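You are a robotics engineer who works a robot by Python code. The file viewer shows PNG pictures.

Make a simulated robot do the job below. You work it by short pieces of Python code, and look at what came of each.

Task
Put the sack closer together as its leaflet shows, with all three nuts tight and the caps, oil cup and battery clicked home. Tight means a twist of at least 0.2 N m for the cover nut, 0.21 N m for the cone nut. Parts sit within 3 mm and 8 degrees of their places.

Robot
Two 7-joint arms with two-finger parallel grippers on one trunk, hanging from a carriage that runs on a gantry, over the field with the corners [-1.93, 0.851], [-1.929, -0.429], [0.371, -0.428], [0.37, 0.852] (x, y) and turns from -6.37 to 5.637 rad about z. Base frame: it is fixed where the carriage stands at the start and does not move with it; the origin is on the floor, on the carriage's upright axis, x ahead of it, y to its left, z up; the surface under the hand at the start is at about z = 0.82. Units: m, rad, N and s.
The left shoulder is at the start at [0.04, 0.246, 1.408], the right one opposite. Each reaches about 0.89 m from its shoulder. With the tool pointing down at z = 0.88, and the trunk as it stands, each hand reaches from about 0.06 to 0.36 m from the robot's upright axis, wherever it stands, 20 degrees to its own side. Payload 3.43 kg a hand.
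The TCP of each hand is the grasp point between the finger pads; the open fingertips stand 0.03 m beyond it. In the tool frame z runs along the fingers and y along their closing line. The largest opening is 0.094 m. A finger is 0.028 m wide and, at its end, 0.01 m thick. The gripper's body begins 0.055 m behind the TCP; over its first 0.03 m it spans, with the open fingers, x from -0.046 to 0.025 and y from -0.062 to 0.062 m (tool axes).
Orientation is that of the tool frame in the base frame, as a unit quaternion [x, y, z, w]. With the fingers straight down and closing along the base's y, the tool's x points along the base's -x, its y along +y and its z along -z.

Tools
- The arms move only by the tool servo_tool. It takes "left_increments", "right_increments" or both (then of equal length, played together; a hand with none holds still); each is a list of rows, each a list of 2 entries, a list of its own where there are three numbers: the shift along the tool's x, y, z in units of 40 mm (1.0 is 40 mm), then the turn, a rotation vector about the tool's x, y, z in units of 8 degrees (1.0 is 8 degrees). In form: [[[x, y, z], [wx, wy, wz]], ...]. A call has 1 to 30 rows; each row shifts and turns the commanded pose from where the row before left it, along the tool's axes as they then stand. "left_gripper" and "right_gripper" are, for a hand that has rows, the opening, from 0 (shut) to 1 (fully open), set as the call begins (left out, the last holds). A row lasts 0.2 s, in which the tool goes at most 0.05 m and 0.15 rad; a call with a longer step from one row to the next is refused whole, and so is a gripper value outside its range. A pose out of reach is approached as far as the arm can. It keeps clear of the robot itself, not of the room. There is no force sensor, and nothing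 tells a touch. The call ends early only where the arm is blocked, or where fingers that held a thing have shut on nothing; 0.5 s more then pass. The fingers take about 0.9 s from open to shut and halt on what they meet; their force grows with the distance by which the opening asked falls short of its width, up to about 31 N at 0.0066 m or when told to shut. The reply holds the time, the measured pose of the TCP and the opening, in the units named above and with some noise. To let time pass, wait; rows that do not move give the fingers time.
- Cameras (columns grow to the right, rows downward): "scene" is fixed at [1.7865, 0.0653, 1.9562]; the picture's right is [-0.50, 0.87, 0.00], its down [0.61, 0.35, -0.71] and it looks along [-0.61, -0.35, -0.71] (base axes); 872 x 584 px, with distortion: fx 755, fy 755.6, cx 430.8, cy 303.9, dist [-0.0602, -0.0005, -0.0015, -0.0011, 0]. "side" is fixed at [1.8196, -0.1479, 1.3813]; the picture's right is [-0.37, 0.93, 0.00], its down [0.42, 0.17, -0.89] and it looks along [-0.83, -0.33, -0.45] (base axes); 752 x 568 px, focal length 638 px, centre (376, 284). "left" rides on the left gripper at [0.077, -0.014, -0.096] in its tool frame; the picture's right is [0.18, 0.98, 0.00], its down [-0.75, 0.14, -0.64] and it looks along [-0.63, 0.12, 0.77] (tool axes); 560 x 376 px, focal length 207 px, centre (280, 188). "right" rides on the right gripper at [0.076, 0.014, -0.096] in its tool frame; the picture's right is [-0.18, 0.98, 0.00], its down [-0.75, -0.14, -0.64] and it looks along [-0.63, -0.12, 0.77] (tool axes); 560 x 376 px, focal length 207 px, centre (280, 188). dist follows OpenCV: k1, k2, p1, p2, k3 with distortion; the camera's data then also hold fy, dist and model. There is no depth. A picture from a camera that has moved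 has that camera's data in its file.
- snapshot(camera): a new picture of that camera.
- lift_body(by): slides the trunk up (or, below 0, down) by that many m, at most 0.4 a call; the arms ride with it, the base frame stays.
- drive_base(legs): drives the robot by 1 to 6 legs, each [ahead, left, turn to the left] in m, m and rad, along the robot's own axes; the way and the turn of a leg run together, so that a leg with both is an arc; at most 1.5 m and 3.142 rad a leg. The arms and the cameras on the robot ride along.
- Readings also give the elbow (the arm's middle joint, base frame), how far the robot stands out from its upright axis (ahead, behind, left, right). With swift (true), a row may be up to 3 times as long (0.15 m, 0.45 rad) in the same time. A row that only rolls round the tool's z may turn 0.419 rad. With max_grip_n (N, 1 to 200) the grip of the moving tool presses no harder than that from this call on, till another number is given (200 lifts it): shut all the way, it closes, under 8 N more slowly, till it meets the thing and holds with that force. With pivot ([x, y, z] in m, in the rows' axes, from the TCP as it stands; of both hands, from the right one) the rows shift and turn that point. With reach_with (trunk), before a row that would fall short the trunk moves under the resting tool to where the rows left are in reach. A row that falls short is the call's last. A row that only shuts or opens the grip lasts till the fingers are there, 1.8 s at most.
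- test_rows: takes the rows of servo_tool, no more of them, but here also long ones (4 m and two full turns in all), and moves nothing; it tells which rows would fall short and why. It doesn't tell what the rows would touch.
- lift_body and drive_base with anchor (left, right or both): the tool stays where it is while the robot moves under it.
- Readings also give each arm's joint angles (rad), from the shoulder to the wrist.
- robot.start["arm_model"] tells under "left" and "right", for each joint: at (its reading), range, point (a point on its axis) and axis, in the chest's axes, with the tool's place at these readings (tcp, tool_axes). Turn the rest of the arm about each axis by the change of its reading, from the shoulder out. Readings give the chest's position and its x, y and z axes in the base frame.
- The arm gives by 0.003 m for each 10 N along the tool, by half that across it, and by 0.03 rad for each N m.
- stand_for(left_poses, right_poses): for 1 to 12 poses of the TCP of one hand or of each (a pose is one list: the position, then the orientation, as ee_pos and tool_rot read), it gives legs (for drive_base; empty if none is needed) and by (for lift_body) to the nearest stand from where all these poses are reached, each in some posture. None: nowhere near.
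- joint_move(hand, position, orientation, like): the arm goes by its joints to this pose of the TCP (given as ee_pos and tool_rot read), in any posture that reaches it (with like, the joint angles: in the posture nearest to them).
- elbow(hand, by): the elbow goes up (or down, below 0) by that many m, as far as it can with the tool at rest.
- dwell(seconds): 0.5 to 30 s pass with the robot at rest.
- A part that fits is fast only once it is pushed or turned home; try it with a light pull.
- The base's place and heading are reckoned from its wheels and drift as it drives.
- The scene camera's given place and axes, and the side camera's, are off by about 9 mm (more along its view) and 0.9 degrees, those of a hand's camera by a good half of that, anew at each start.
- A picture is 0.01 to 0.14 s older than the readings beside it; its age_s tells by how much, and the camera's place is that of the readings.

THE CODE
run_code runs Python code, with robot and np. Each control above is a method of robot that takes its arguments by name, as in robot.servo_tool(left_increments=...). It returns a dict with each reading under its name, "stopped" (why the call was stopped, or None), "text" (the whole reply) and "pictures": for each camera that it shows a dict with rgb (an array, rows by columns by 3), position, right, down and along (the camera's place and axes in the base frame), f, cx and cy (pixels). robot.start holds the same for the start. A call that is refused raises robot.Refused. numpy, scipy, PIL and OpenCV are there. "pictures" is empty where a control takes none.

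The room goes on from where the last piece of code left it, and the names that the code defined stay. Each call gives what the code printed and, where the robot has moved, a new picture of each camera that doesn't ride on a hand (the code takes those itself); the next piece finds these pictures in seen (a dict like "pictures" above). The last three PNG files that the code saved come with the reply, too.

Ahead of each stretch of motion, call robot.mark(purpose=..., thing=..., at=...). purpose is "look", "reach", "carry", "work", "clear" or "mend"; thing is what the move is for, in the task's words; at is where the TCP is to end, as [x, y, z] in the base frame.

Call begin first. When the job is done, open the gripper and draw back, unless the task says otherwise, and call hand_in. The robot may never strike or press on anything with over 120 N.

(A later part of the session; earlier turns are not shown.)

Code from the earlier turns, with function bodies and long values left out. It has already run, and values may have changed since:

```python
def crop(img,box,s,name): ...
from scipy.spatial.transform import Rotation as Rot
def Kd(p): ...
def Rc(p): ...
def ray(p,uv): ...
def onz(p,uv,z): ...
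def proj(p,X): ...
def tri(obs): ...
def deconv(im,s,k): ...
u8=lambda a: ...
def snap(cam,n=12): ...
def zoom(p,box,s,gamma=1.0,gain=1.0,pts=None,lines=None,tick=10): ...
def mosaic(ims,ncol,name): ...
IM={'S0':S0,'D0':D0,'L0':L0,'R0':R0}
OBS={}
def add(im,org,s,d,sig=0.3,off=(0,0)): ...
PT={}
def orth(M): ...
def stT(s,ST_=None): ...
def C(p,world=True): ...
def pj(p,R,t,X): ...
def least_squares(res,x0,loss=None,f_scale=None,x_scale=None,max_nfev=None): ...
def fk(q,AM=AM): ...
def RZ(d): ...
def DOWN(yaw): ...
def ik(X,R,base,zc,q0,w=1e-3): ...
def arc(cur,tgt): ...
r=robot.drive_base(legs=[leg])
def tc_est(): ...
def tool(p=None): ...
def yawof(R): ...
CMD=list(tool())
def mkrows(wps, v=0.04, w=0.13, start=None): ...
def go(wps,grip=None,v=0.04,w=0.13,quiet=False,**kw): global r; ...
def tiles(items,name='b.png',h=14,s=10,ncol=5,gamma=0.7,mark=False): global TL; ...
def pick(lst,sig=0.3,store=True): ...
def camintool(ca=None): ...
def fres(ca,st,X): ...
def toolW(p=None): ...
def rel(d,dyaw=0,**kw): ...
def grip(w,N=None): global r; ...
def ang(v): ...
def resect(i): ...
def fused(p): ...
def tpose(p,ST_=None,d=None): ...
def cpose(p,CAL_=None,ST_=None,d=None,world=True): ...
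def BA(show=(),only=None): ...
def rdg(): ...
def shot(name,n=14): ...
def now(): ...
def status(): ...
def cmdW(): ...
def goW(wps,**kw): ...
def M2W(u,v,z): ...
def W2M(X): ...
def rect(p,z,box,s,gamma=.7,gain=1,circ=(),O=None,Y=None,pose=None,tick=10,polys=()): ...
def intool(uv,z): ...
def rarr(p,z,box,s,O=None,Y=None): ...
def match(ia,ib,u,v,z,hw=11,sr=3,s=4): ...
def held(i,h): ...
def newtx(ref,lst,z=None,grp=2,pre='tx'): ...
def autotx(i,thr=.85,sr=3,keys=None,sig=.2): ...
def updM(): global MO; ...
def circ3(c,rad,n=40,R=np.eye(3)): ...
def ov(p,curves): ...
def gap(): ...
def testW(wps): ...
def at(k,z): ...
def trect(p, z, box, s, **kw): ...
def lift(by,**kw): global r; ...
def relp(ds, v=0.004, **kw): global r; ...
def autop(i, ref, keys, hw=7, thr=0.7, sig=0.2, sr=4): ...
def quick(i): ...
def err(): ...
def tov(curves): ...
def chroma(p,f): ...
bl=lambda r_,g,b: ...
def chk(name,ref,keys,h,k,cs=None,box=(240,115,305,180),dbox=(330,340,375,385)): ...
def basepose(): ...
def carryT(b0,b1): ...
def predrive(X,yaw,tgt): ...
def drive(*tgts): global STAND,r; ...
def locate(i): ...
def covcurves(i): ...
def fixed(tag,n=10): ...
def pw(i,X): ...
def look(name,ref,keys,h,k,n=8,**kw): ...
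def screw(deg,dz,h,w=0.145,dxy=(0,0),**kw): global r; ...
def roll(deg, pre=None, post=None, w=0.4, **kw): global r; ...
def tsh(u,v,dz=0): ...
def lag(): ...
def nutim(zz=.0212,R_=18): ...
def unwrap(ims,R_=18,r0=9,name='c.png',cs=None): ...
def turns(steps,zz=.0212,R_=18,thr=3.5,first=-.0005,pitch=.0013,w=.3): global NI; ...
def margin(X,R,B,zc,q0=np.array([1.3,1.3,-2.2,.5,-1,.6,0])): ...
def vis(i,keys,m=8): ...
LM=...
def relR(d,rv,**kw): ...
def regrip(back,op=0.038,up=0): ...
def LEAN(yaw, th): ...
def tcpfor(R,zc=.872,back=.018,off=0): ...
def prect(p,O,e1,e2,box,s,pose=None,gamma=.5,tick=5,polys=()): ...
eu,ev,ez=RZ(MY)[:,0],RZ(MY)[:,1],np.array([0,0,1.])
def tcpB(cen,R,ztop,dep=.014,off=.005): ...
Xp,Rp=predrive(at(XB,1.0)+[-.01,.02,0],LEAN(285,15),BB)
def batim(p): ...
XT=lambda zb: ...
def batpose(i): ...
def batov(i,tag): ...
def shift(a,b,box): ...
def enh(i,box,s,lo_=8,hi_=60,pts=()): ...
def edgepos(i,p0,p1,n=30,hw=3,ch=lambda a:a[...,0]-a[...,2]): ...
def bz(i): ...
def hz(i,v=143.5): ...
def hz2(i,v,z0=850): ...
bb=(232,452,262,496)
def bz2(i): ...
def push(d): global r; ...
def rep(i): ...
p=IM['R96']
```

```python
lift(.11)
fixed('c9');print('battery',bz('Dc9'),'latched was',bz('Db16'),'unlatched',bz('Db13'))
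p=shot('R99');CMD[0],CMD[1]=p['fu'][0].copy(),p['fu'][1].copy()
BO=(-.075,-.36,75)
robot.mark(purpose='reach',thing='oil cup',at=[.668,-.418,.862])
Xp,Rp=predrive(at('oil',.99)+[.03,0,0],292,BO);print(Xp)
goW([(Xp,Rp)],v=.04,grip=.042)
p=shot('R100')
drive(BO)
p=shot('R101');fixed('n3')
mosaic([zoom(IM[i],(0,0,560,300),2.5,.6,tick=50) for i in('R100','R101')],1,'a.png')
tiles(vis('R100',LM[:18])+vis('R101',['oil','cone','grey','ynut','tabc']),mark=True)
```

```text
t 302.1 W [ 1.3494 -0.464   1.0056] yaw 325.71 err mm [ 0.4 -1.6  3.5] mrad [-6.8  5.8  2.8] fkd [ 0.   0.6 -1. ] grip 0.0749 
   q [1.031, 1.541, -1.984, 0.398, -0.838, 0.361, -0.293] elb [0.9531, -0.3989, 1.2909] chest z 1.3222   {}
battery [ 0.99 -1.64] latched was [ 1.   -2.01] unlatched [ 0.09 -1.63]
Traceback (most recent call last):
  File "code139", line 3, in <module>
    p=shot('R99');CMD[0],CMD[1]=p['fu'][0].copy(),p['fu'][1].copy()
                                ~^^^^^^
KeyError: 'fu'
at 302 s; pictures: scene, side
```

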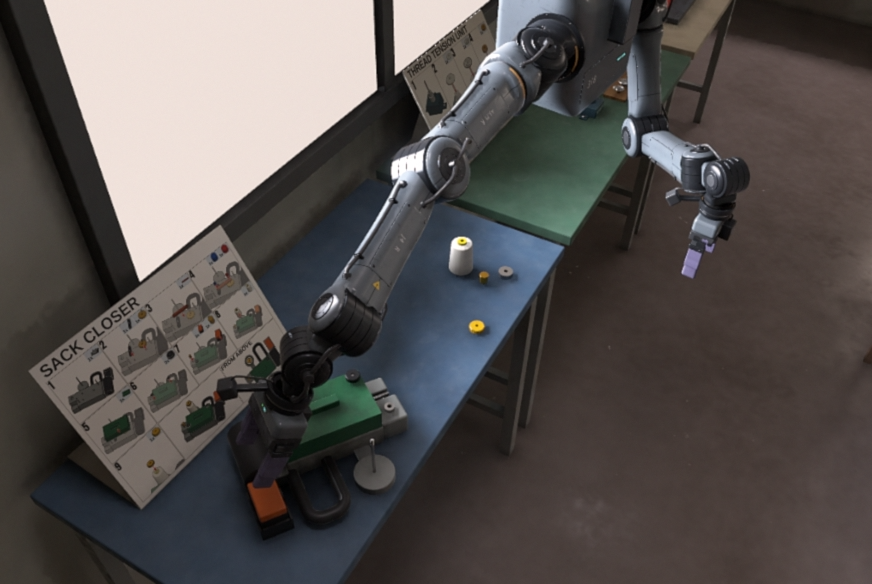

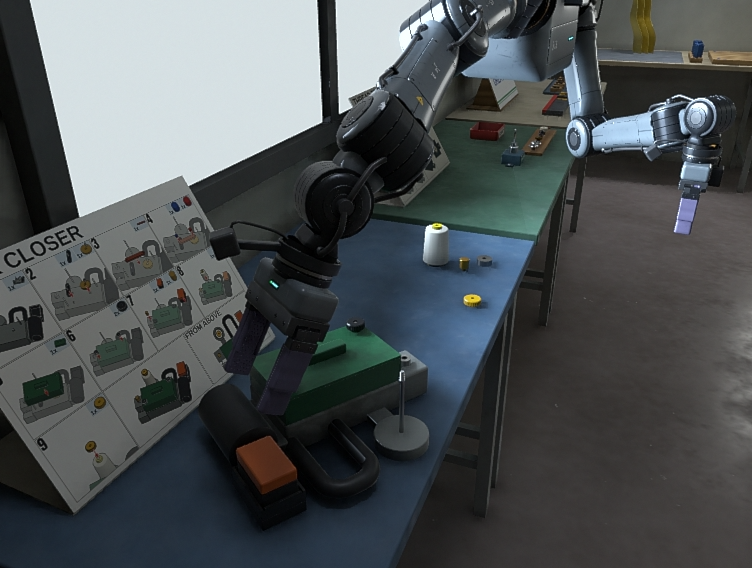

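```python
def rebase():
    p=now();CMD[0],CMD[1]=p['fu'][0].copy(),p['fu'][1].copy()
rebase()
BO=(-.075,-.36,75)
robot.mark(purpose='reach',thing='oil cup',at=[.668,-.418,.862])
Xp,Rp=predrive(at('oil',.99)+[.03,0,0],292,BO);print(Xp)
goW([(Xp,Rp)],v=.04,grip=.042)
p=shot('R100')
drive(BO)
p=shot('R101');fixed('n3')
mosaic([zoom(IM[i],(0,0,560,300),2.5,.6,tick=50) for i in('R100','R101')],1,'a.png')
tiles(vis('R100',LM[:18])+vis('R101',['oil','cone','grey','ynut','tabc']),mark=True)
```

```text
[ 1.1405 -0.3398  0.99  ]
t 304.0 W [ 1.1409 -0.3405  0.9887] yaw 300.24 err mm [ 0.3 -0.7 -1.3] mrad [-7.8 -5.  -4.2] fkd [ 1.4 -0.3  1.2] grip 0.0418 
   q [1.314, 1.943, -1.698, 1.37, -1.229, 0.152, 0.379] elb [0.9328, -0.5142, 1.3441] chest z 1.325   {"right joints allow a turn about the tool's z of": [2.618, -4.712]}
base [-0.0763 -0.3597] 75.23 left [0.0671, 0.0055, 0.9306]
t 307.0 W [ 0.6974 -0.4147  0.9877] yaw 292.07 err mm [ 0.6 -1.3 -2.3] mrad [-7.9 -3.1 -2.8] fkd [0.5 0.3 0.6] grip 0.0418 
   q [1.312, 1.941, -1.698, 1.367, -1.23, 0.155, 0.375] elb [0.467, -0.5588, 1.3447] chest z 1.3242   {}
at 307 s; pictures: scene, side, a.png, b.png
```

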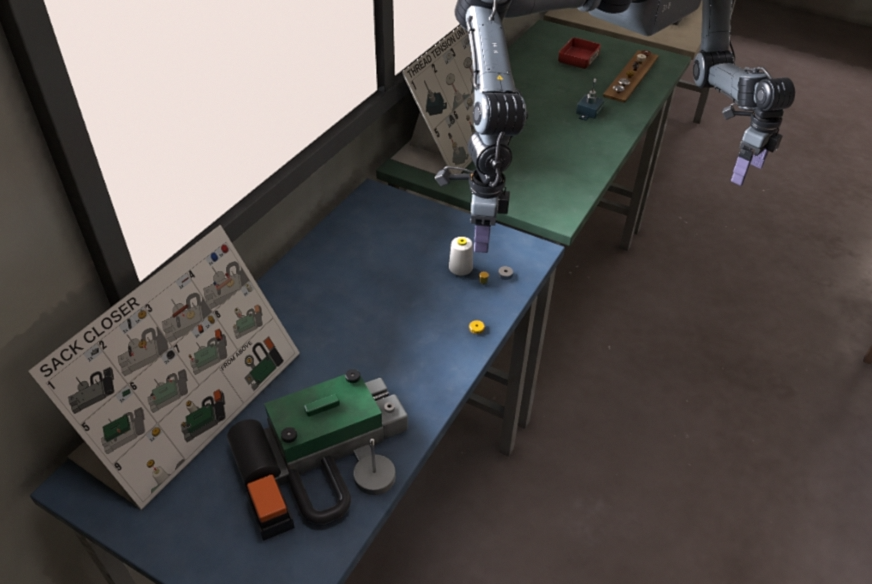

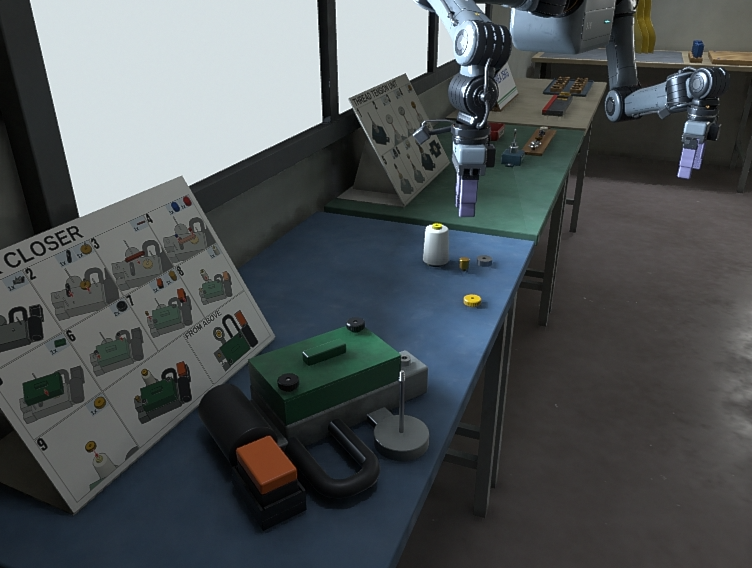

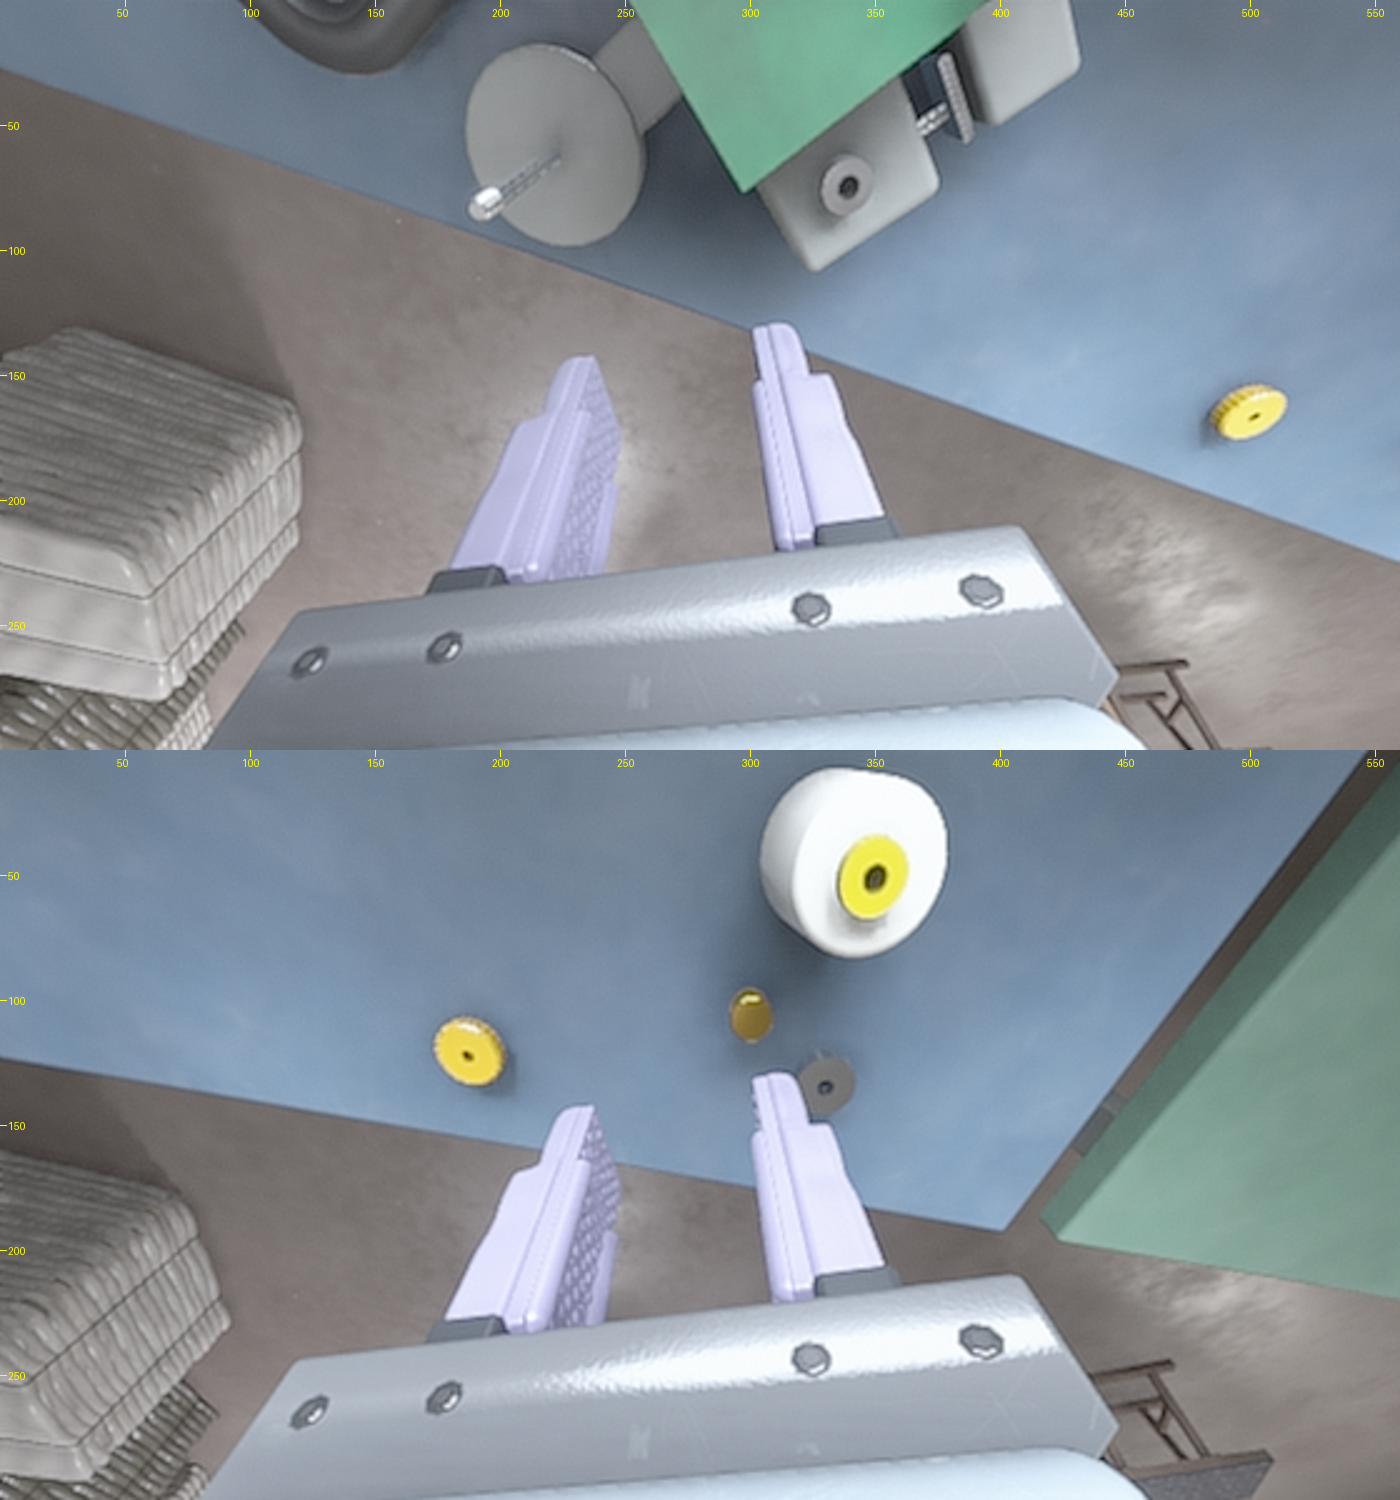

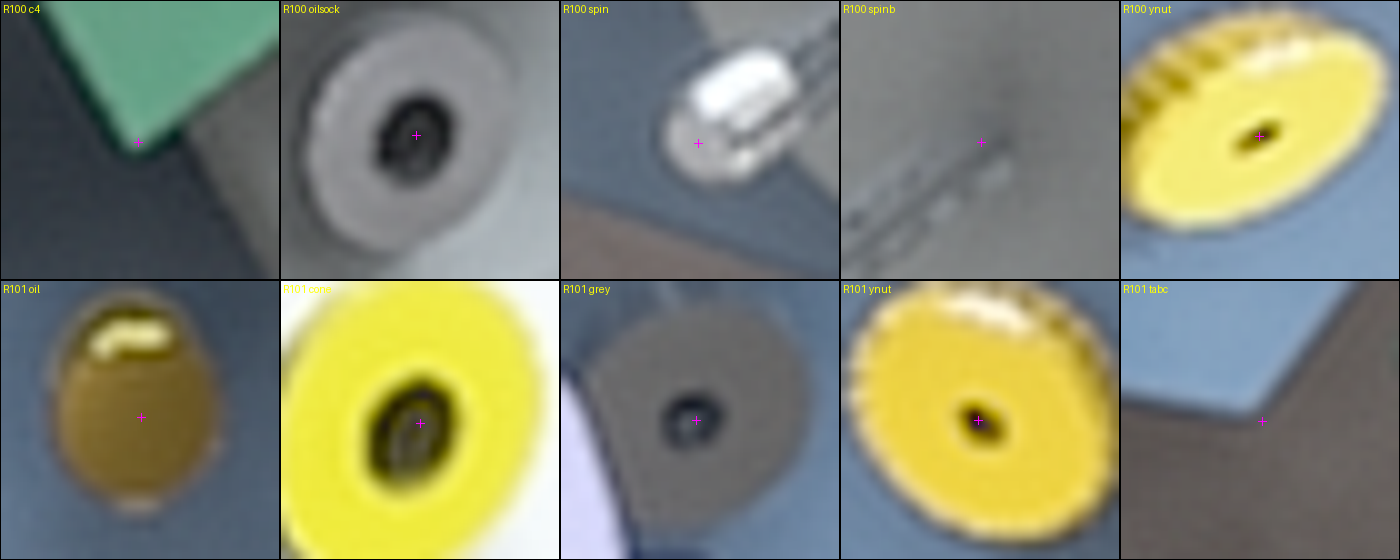

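```python
pick([(133,154),(414,140),(702,141,.5),(1257,138),(135,424,.6),(412,434),(692,421),(981,423),(1253,416)])
quick('R100');locate('R101')
def errs(i):
    t,R=tpose(IM[i]);return t-cmdW()[0],Rot.from_matrix(R@cmdW()[1].T).as_rotvec()
e,er=errs('R101');print(e,er)
RC=Rot.from_rotvec(-.8*er).as_matrix()
goW([(at('oil',.94)-e,RC@DOWN(295)),(at('oil',.893)-e,RC@DOWN(296))],v=.03)
p=shot('R102')
zoom(p,(150,30,450,230),4.5,.7).save('a.png')
tiles(vis('R102',['oil','cone','grey','ynut','tabc']),mark=True,h=20,s=7)
```

```text
R100 n 4 rms 0.4 d [-0.  -0.5  0.1 -0.2 -0.3 -0.1]
R101 n 5 rms 0.21 d [-0.  -0.   0.8  0.7  1.1  0. ] stand [-1.8  1.5 -0.4]
[ 0.0006 -0.0013 -0.0015] [-0.0072 -0.002  -0.0027]
t 308.4 W [ 0.6681 -0.4179  0.8928] yaw 295.80 err mm [ 0.3 -1.3 -1.7] mrad [-4.7 -5.1 -5.7] fkd [ 0.5 -1.4 -0.1] grip 0.0418 
   q [1.316, 1.88, -2.028, 1.415, -0.885, 0.173, 0.443] elb [0.4737, -0.547, 1.3323] chest z 1.3243   {"right joints allow a turn about the tool's z of": [2.967, -3.665]}
at 308 s; pictures: scene, side, a.png, b.png
```

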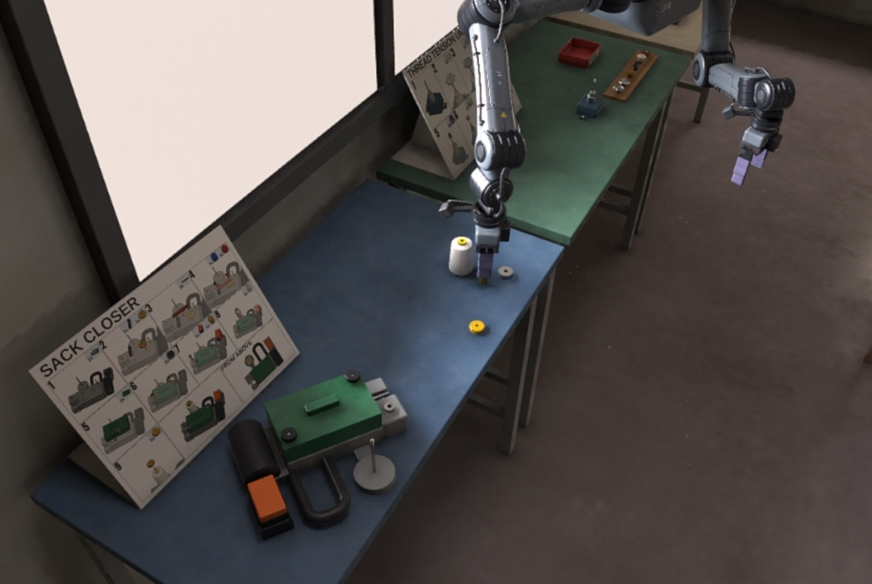

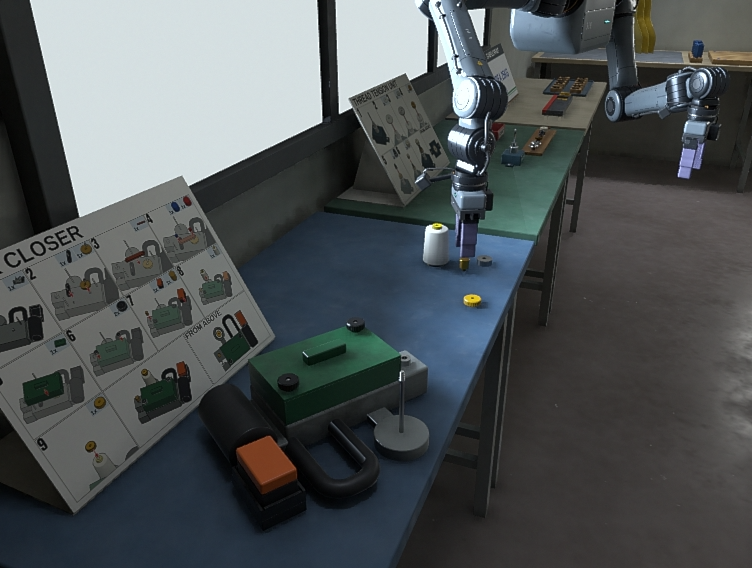

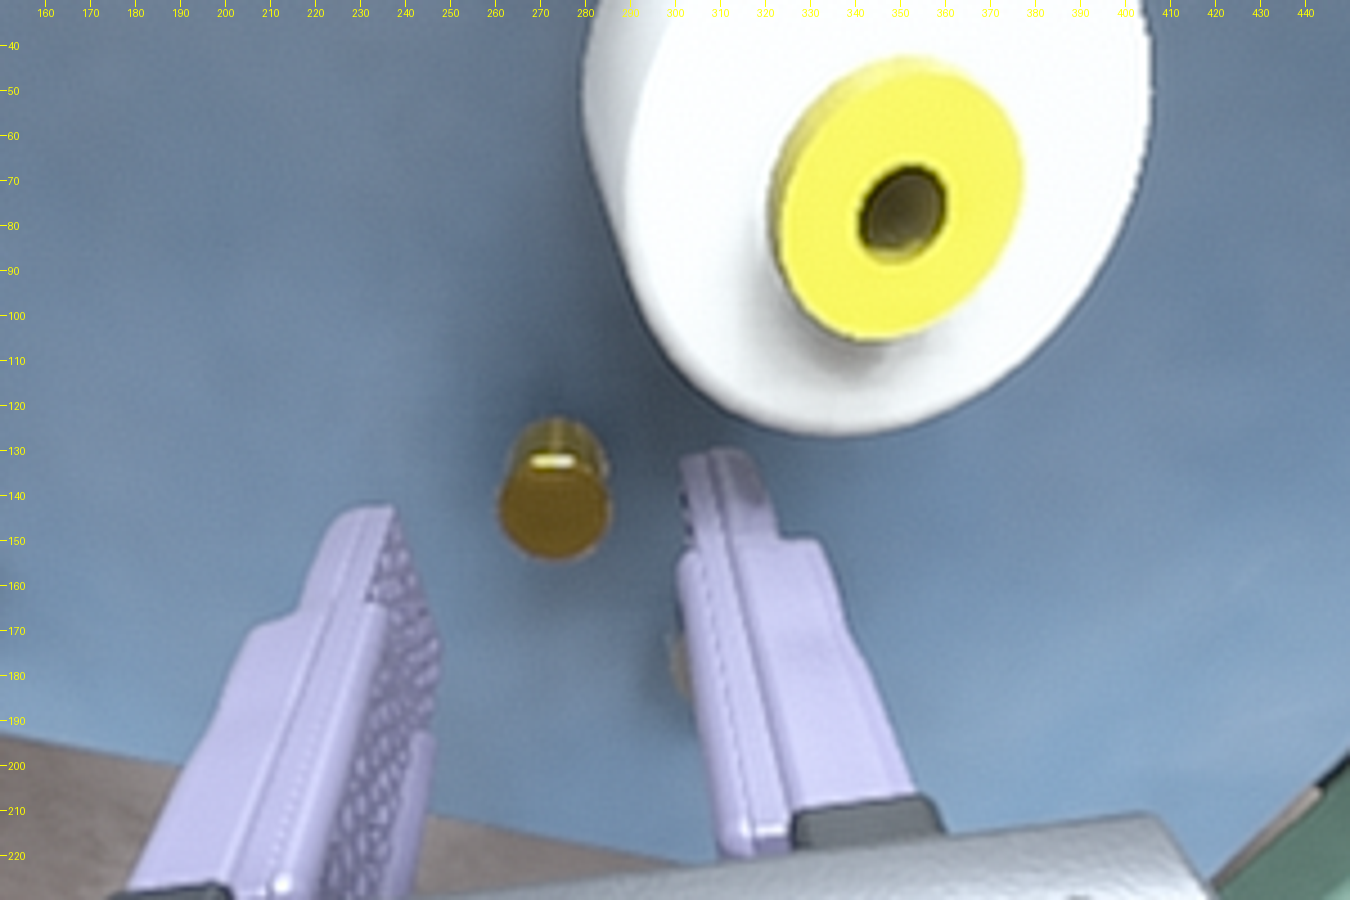

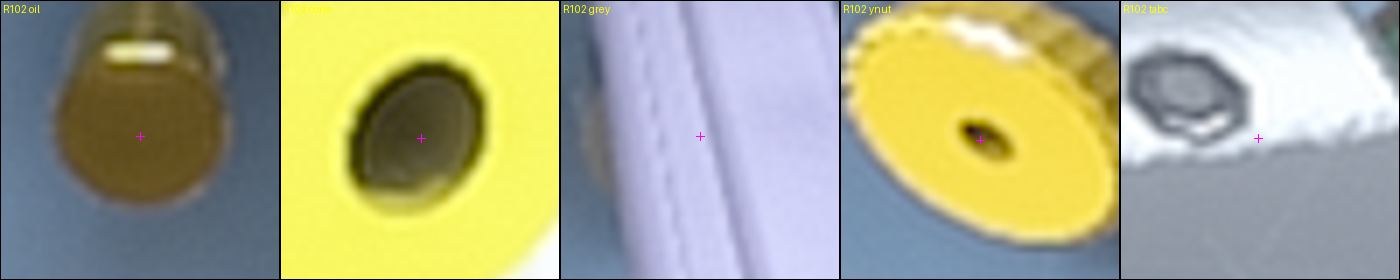

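```python
pick([(141,129,.5),(417,137),(987,141)])
BA(('oil','cone','ynut','oilsock','spin','spinb'),only=('R100','R101','R102'));updM()
mosaic([rect(IM[i],PT['oil'][2],(-18,-18,18,18),12,O=PT['oil'],Y=0,tick=2,circ=[(0,0,9.3)]) for i in('R101','R102')]+[rect(IM['R102'],PT['cone'][2],(-18,-18,18,18),12,O=PT['cone'],Y=0,tick=2),rect(IM['R100'],PT['oilsock'][2],(-18,-18,18,18),12,O=PT['oilsock'],Y=0,tick=2),rect(IM['R100'],PT['spin'][2],(-18,-18,18,18),12,O=PT['spin'],Y=0,tick=2),rect(IM['R102'],PT['ynut'][2],(-18,-18,18,18),12,O=PT['ynut'],Y=0,tick=2)],3,'b.png')
def side(i,k,box,s=10,**kw):
    c=cpose(IM[i])[1];n=(PT[k]-c)*[1,1,0];n/=np.linalg.norm(n);print(i,'elev %.0f'%np.degrees(np.arctan2(c[2]-PT[k][2],np.linalg.norm((PT[k]-c)[:2]))));return prect(IM[i],at(k,0),np.cross(n,ez),ez,box,s,**kw)
mosaic([side(i,'oil',(-20,810,20,865)) for i in('R67','Dn3','R33','R0')],4,'c.png')
```

```text
Traceback (most recent call last):
  File "code17", line 54, in BA
    f0=res(x);J=np.empty((len(f0),len(x)))
  File "code17", line 49, in res
    for f in EXTRA: r.append(np.ravel(f(ca,st,lambda n:X[idx[n]])))
                                      ~^^^^^^^^^^^^^^^^^^^^^^^^^^
  File "code14", line 10, in fres
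    return (pj(R0,R,t,np.array([[sx*a,sy*(g/2+d),zt] for g,sx,sy,_,_ in FO]))-np.array([f[3:] for f in FO]))/.4
            ~~^^^^^^^^^^^^^^^^^^^^^^^^^^^^^^^^^^^^^^^^^^^^^^^^^^^^^^^^^^^^^^^
  File "code7", line 43, in pj
    return np.c_[p['f']*x+p['cx'],p.get('fy',p['f'])*y+p['cy']]
                 ~^^^^^
IndexError: only integers, slices (`:`), ellipsis (`...`), numpy.newaxis (`None`) and integer or boolean arrays are valid indices
at 308 s; pictures: none, as the robot has not moved
```

```python
R0=IM['R0']
BA(('oil','cone','ynut','oilsock','spin','spinb'),only=('R100','R101','R102'));updM()
mosaic([rect(IM[i],PT['oil'][2],(-18,-18,18,18),12,O=PT['oil'],Y=0,tick=2,circ=[(0,0,9.3)]) for i in('R101','R102')]+[rect(IM['R102'],PT['cone'][2],(-18,-18,18,18),12,O=PT['cone'],Y=0,tick=2),rect(IM['R100'],PT['oilsock'][2],(-18,-18,18,18),12,O=PT['oilsock'],Y=0,tick=2),rect(IM['R100'],PT['spin'][2],(-18,-18,18,18),12,O=PT['spin'],Y=0,tick=2),rect(IM['R102'],PT['ynut'][2],(-18,-18,18,18),12,O=PT['ynut'],Y=0,tick=2)],3,'b.png')
def sidev(i,k,box,s=10,**kw):
    c=cpose(IM[i])[1];n=(PT[k]-c)*[1,1,0];n/=np.linalg.norm(n);print(i,'elev %.0f'%np.degrees(np.arctan2(c[2]-PT[k][2],np.linalg.norm((PT[k]-c)[:2]))));return prect(IM[i],at(k,0),np.cross(n,ez),ez,box,s,**kw)
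mosaic([sidev(i,'oil',(-20,810,20,865)) for i in('R67','Dn3','R33','R0')],4,'c.png')
```

```text
chi2 494.4 dof 899
right [ 3.78  2.24  0.97  3.92  5.85 -5.96] sd [0.1 0.4 0.5 0.6 0.6 0.7] stands {1: [-2.4, 0.6, 0.3], 2: [-3.1, 0.1, 1.2], 3: [-2.2, 1.1, -0.5], 4: [-2.2, 2.7, -3.1], 5: [-2.6, 0.9, 0.2], 6: [-1.9, 0.4, 0.8], 7: [-2.1, 0.7, 0.1], 8: [-3.8, -3.8, 4.9], 9: [-2.0, 1.0, 0.7], 10: [-2.0, 2.8, -2.0]}
R100 rms 0.29 d [-0.2 -0.1  0.1  0.  -0.3 -0.3] []
R101 rms 0.21 d [-0.   0.   0.5  0.5  1.   0.8] []
R102 rms 0.21 d [ 0.  -0.   0.4  0.1 -0.1 -0.9] []
oil [ 0.6683 -0.4181  0.847 ] [1.  0.8 0.7]
cone [ 0.6533 -0.4824  0.9054] [1.  0.8 0.7]
ynut [ 0.8008 -0.3674  0.833 ] [1.  1.  0.7]
oilsock [ 1.0979 -0.3947  0.8781] [1.  1.5 0.6]
spin [ 1.2068 -0.3594  0.9326] [1.1 1.7 0.6]
spinb [ 1.2068 -0.3594  0.839 ] [1.1 1.7 0.7]
R67 elev 26
Dn3 elev 24
R33 elev 50
R0 elev 39
at 308 s; pictures: b.png, c.png
```

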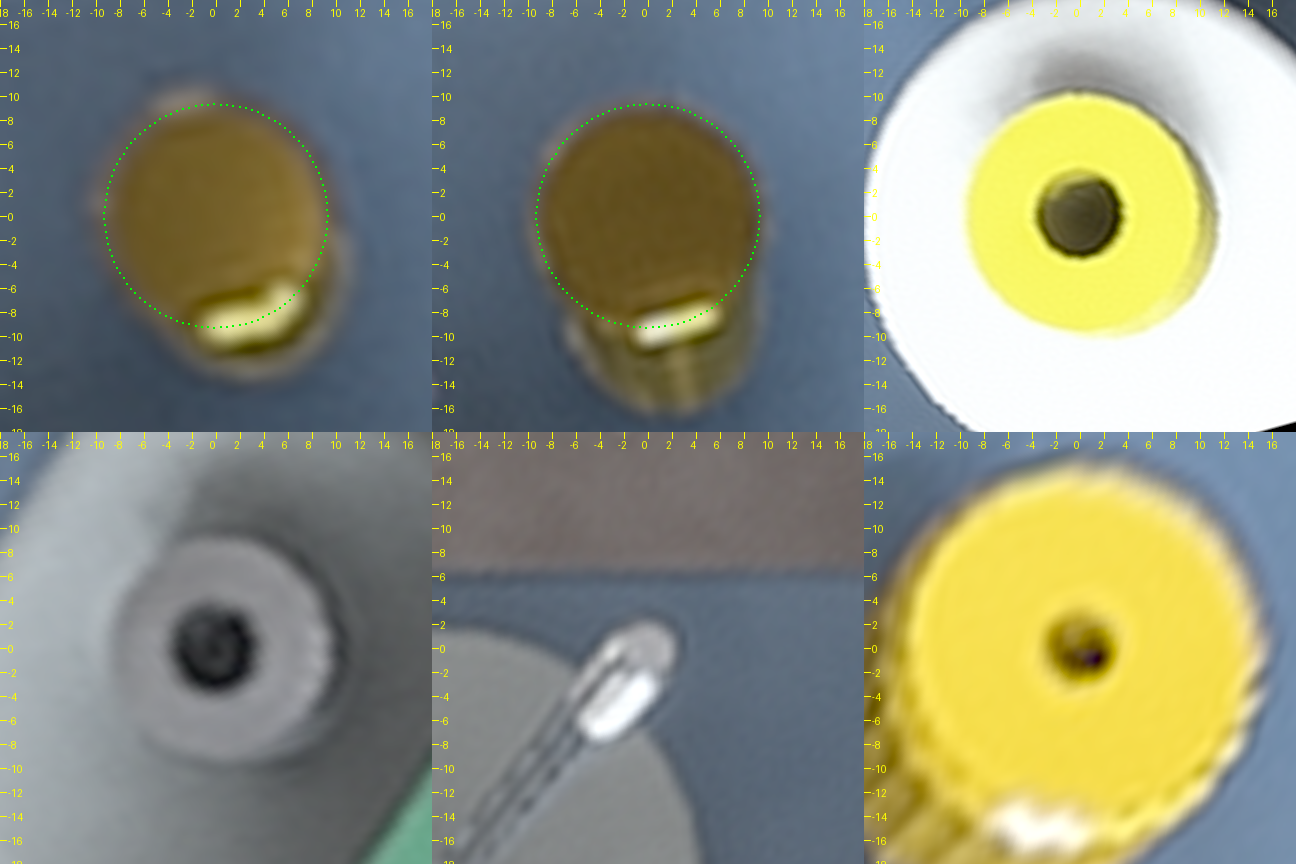

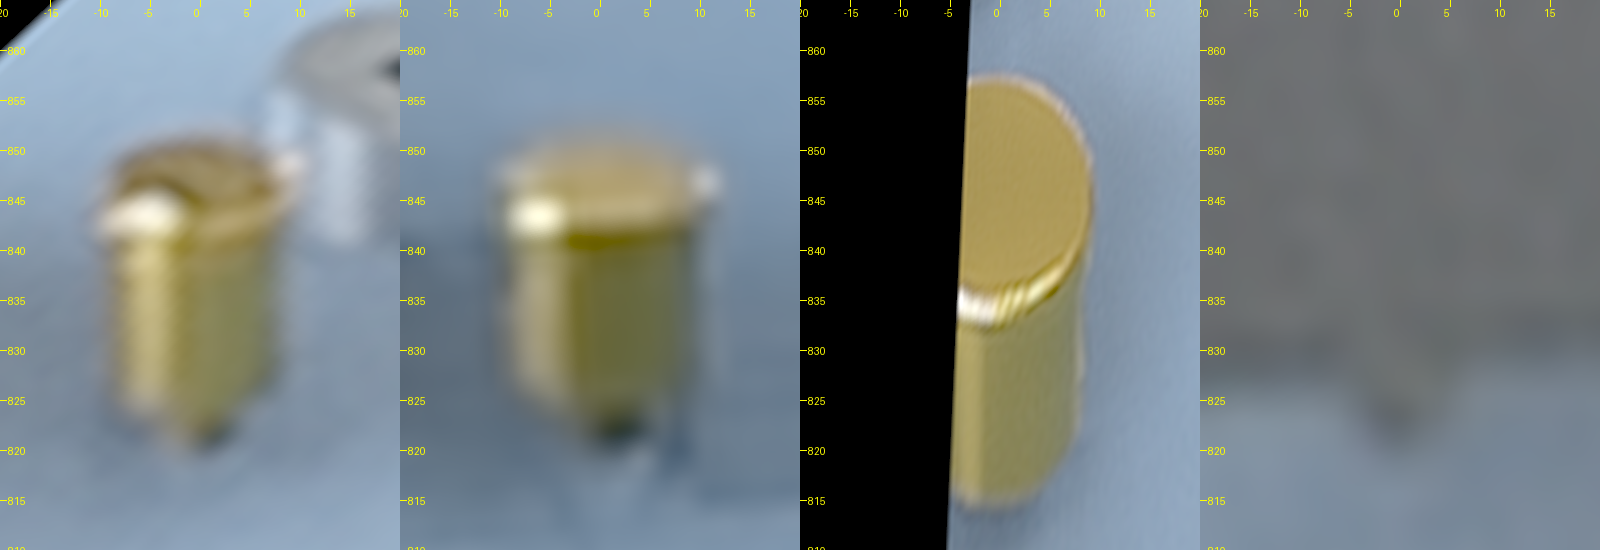

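```python
p=IM['R102'];X=onz(C(p),OBS[('R102','oil')][0],PT['oil'][2]);e,er=errs('R102');print(X,e,er)
Rc=cmdW()[1]
goW([(at(X,.8605)-Rc@[0,.0003,0]-e,Rc)],v=.015)
p=shot('R103',8);zt=tpose(p)[0][2]+.0003-.847;print(zt)
trect(p,zt,(-26,-22,26,18),14,tick=2,gamma=.6,circ=[(-.3,0,9.3)]).save('a.png')
```

```text
[ 0.6683 -0.4185  0.847 ] [ 0.0004 -0.0013 -0.0014] [-0.0046 -0.0052 -0.0066]
Traceback (most recent call last):
  File "code17", line 75, in status
    p=now();t,R=p['fu'];e=Rot.from_matrix(R@CMD[1].T).as_rotvec();tw,Rw=tpose(p)
  File "code17", line 73, in now
    p=dict(robot.snapshot(camera='right')['pictures']['right']);p['rd']=rdg();p['stand']=STAND;p['cam']='right';p['fu']=fused(p);return p
                                                                                                                        ~~~~~^^^
  File "code17", line 4, in fused
    rd=p['rd'];t,R=tool(p);B=orth(np.array(rd['chest axes']).T);q=fk(rd['right_joint angles'])
                   ~~~~^^^
  File "code11", line 14, in tool
    R=orth(Rc(p))@TCR.T; return p['position']-R@TCt,R
           ~~^^^
TypeError: 'numpy.ndarray' object is not callable
at 310 s; pictures: scene, side
```

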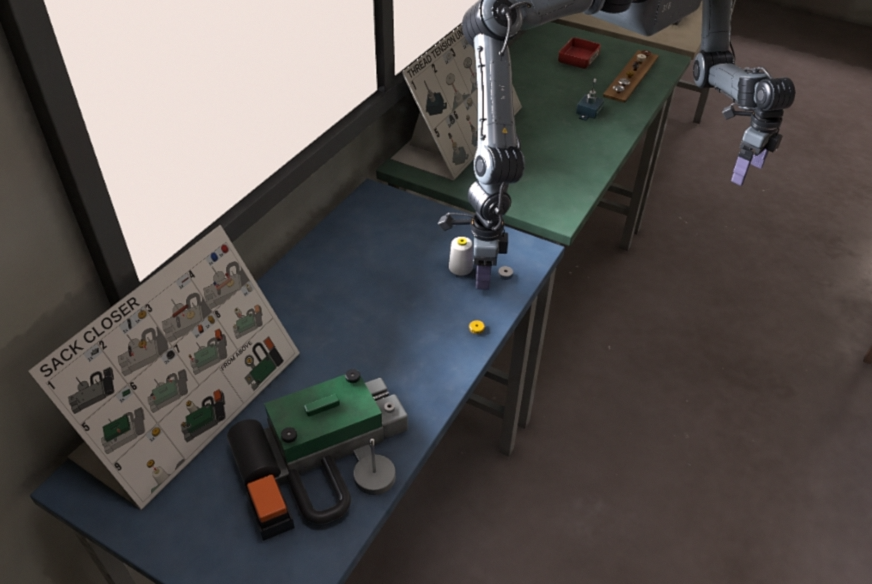

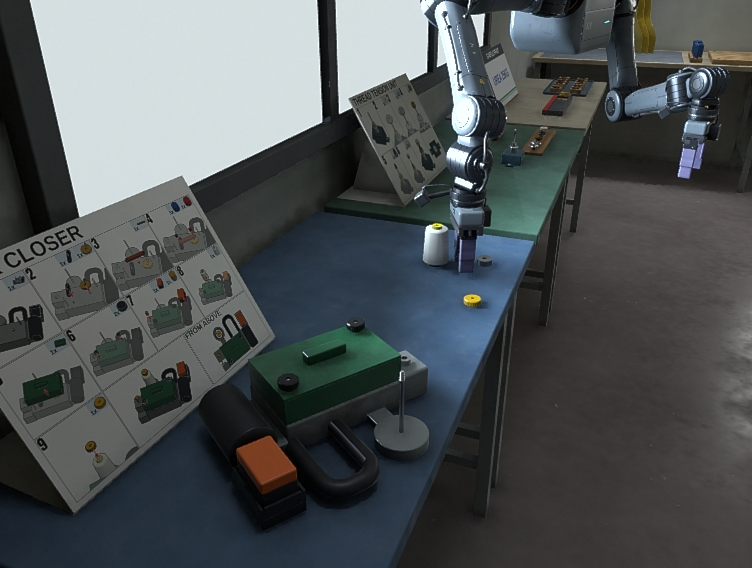

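```python
def Rc(p): return np.array([p['right'],p['down'],p['along']],float).T
print(fused(IM['R102'])[0]-IM['R102']['fu'][0],np.abs(fused(IM['R102'])[1]-IM['R102']['fu'][1]).max())
import types
used=set()
def names_(co):
    s=set(co.co_names)
    for c_ in co.co_consts:
        if isinstance(c_,types.CodeType): s|=names_(c_)
    return s
for k_,v_ in list(globals().items()):
    if isinstance(v_,types.FunctionType) and v_.__code__.co_filename.startswith('code'): used|=names_(v_.__code__)
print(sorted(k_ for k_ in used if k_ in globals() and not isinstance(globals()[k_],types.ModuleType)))
status()
p=shot('R103',8);zt=tpose(p)[0][2]+.0003-.847;print(zt)
trect(p,zt,(-26,-22,26,18),14,tick=2,gamma=.6,circ=[(-.3,0,9.3)]).save('a.png')
```

```text
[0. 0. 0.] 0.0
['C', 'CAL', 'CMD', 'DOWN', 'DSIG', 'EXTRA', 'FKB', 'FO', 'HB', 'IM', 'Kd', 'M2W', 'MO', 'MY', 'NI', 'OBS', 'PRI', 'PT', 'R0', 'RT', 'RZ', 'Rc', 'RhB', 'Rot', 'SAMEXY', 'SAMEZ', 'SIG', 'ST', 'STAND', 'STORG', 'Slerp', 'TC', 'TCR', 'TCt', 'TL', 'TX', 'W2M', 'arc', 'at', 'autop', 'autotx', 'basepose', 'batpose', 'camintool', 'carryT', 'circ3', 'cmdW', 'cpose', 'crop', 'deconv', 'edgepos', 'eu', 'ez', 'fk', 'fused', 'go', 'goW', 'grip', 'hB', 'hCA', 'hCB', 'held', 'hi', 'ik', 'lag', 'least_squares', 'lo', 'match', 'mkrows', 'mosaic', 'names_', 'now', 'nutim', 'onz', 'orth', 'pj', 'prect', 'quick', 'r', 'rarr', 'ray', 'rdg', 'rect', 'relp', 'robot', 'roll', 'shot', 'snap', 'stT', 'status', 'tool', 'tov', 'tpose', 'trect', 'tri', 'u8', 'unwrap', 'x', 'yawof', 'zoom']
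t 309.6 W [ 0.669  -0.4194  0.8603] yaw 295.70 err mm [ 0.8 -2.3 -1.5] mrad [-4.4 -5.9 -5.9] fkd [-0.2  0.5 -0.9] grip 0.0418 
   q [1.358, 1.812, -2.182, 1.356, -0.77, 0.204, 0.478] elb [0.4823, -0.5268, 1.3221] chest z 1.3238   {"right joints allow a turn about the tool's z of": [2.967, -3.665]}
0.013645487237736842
at 310 s; pictures: a.png
```

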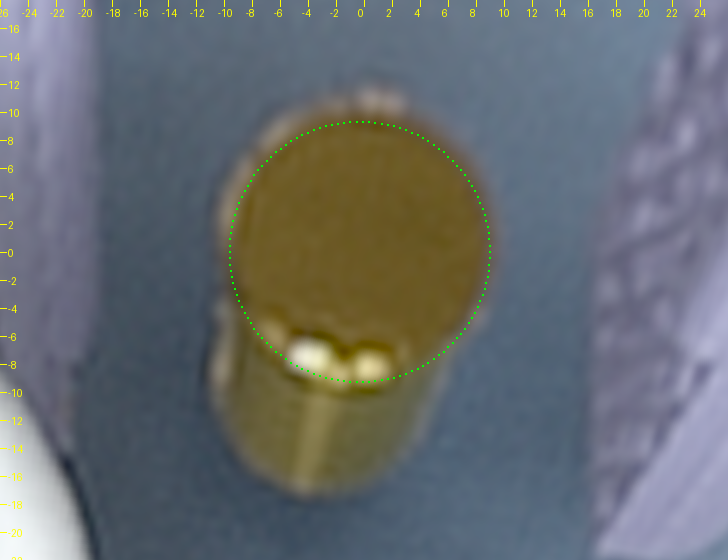

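```python
grip(0)
p=shot('R104');fixed('o1')
mosaic([trect(IM[i],zt,(-18,-22,18,18),14,tick=2,gamma=.6,circ=[(-.2,.9,9.4)]) for i in('R103','R104')],2,'a.png')
mosaic([sidev(i,'oil',(-20,810,20,865)) for i in('Dn3','Do1')],4,'c.png')
```

```text
t 310.8 W [ 0.6692 -0.4197  0.8604] yaw 295.68 err mm [ 0.9 -2.6 -1.4] mrad [-4.4 -6.1 -6.3] fkd [ 0.2 -0.2 -0.9] grip 0.0185 
   q [1.358, 1.813, -2.182, 1.356, -0.77, 0.202, 0.478] elb [0.4823, -0.5268, 1.3221] chest z 1.3238   {"right joints allow a turn about the tool's z of": [2.967, -3.665]}
Dn3 elev 24
Do1 elev 24
at 311 s; pictures: scene, side, a.png, c.png
```

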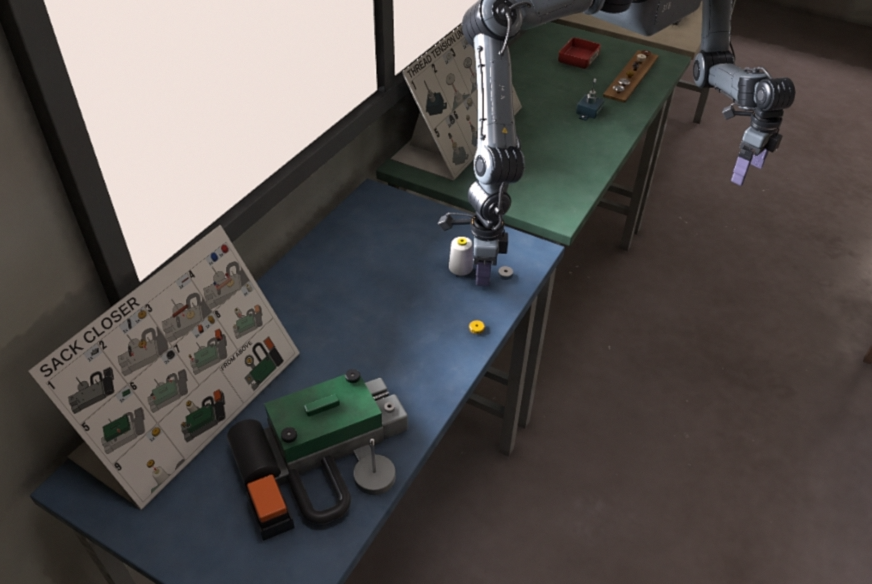

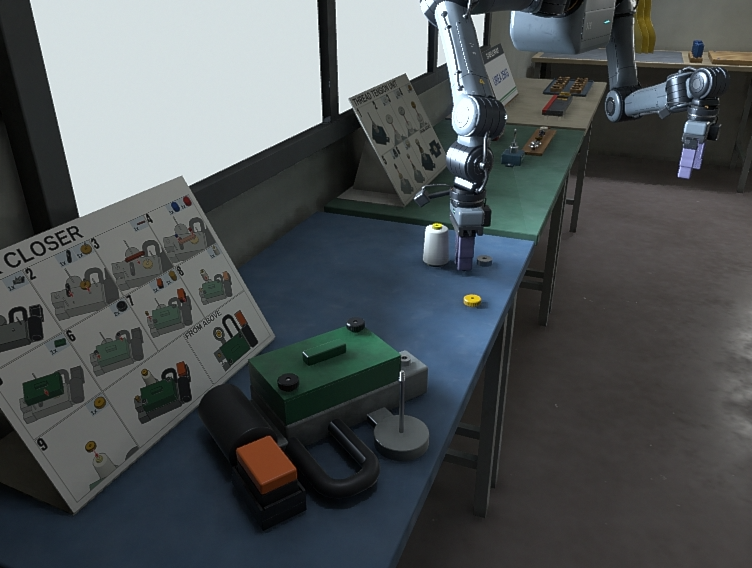

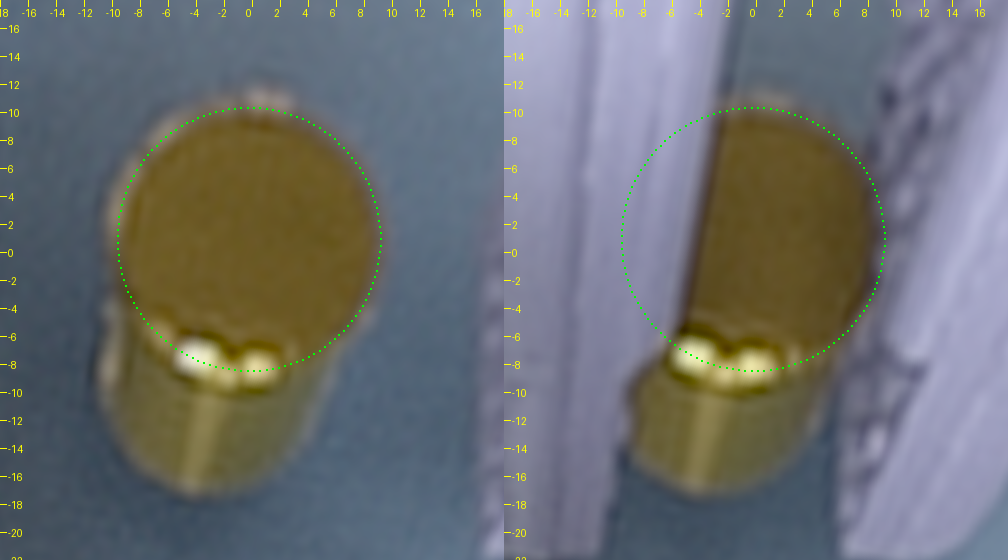

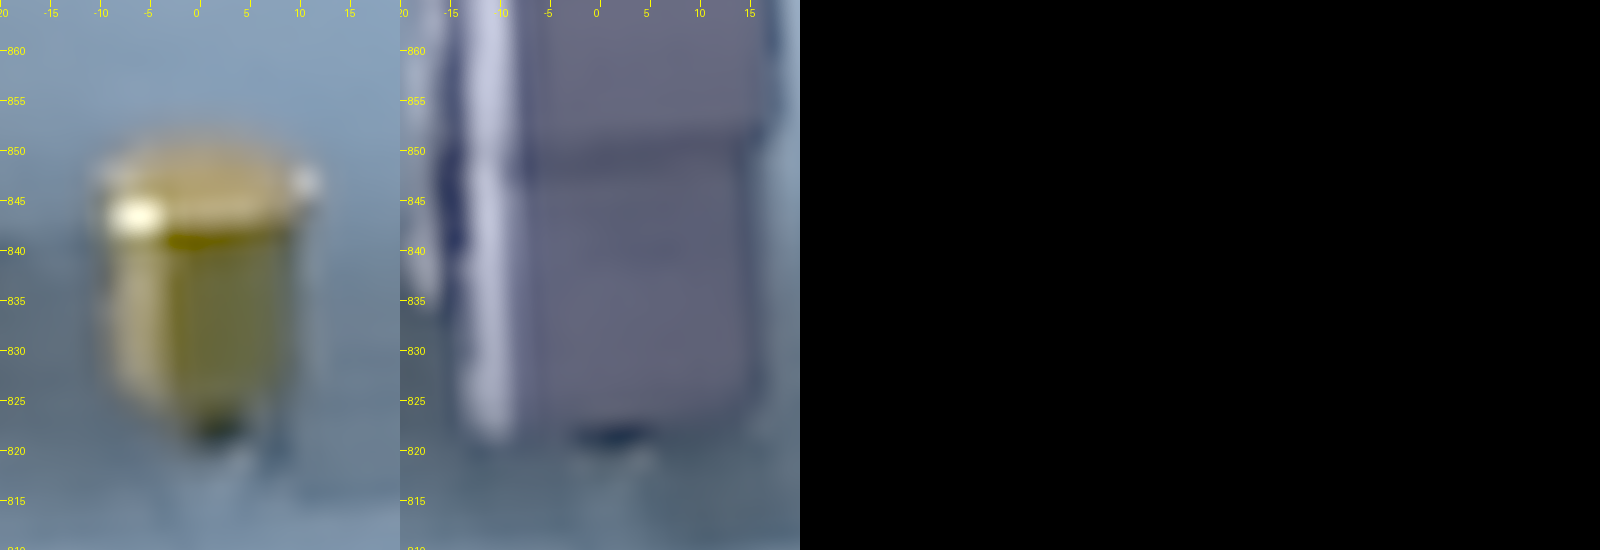

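```python
t,R=tpose(IM['R104']);hOt=np.array([-.0009,.0004,.0136]);hO=hOt+R.T@[0,0,-.026];print(hO)
robot.mark(purpose='carry',thing='oil cup',at=[1.098,-.395,.912])
c0,Rq_=cmdW()
goW([(c0+[0,0,.06],Rq_),(at(c0,.978)+[.0,.005,0],RC@DOWN(322))],v=.03)
B4=(.35,-.34,75)
drive(B4)
p=shot('R105');print(cmdW()[0])
zoom(p,(0,0,560,300),2.5,.6,tick=50).save('a.png')
tiles(vis('R105',LM[:18]),mark=True)
mosaic([trect(IM[i],zt,(-18,-22,18,18),14,tick=2,gamma=.6,circ=[(-.2,.9,9.4)]) for i in('R104','R105')],2,'c.png')
```

```text
[-0.0009  0.0005  0.0396]
t 312.6 W [ 0.6691 -0.4124  0.9764] yaw 321.82 err mm [ 0.8 -0.3 -1.6] mrad [-10.6  -2.3  -5.3] fkd [ 0.4 -1.7 -0.3] grip 0.0185 
   q [1.225, 1.991, -1.702, 1.515, -1.133, 0.157, -0.044] elb [0.4551, -0.5656, 1.3585] chest z 1.3239   {"right joints allow a turn about the tool's z of": [3.142, -3.142]}
base [ 0.3501 -0.3438] 74.81 left [0.4961, 0.021, 0.9304]
t 315.6 W [ 1.0954 -0.402   0.9762] yaw 321.32 err mm [ 1.2  0.6 -1.8] mrad [-9.5 -5.4 -6.8] fkd [ 0.5 -0.9  0.7] grip 0.0185 
   q [1.227, 1.991, -1.703, 1.515, -1.129, 0.159, -0.04] elb [0.8811, -0.556, 1.3594] chest z 1.3243   {}
[ 1.0943 -0.4025  0.978 ]
at 316 s; pictures: scene, side, a.png, b.png, c.png
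```

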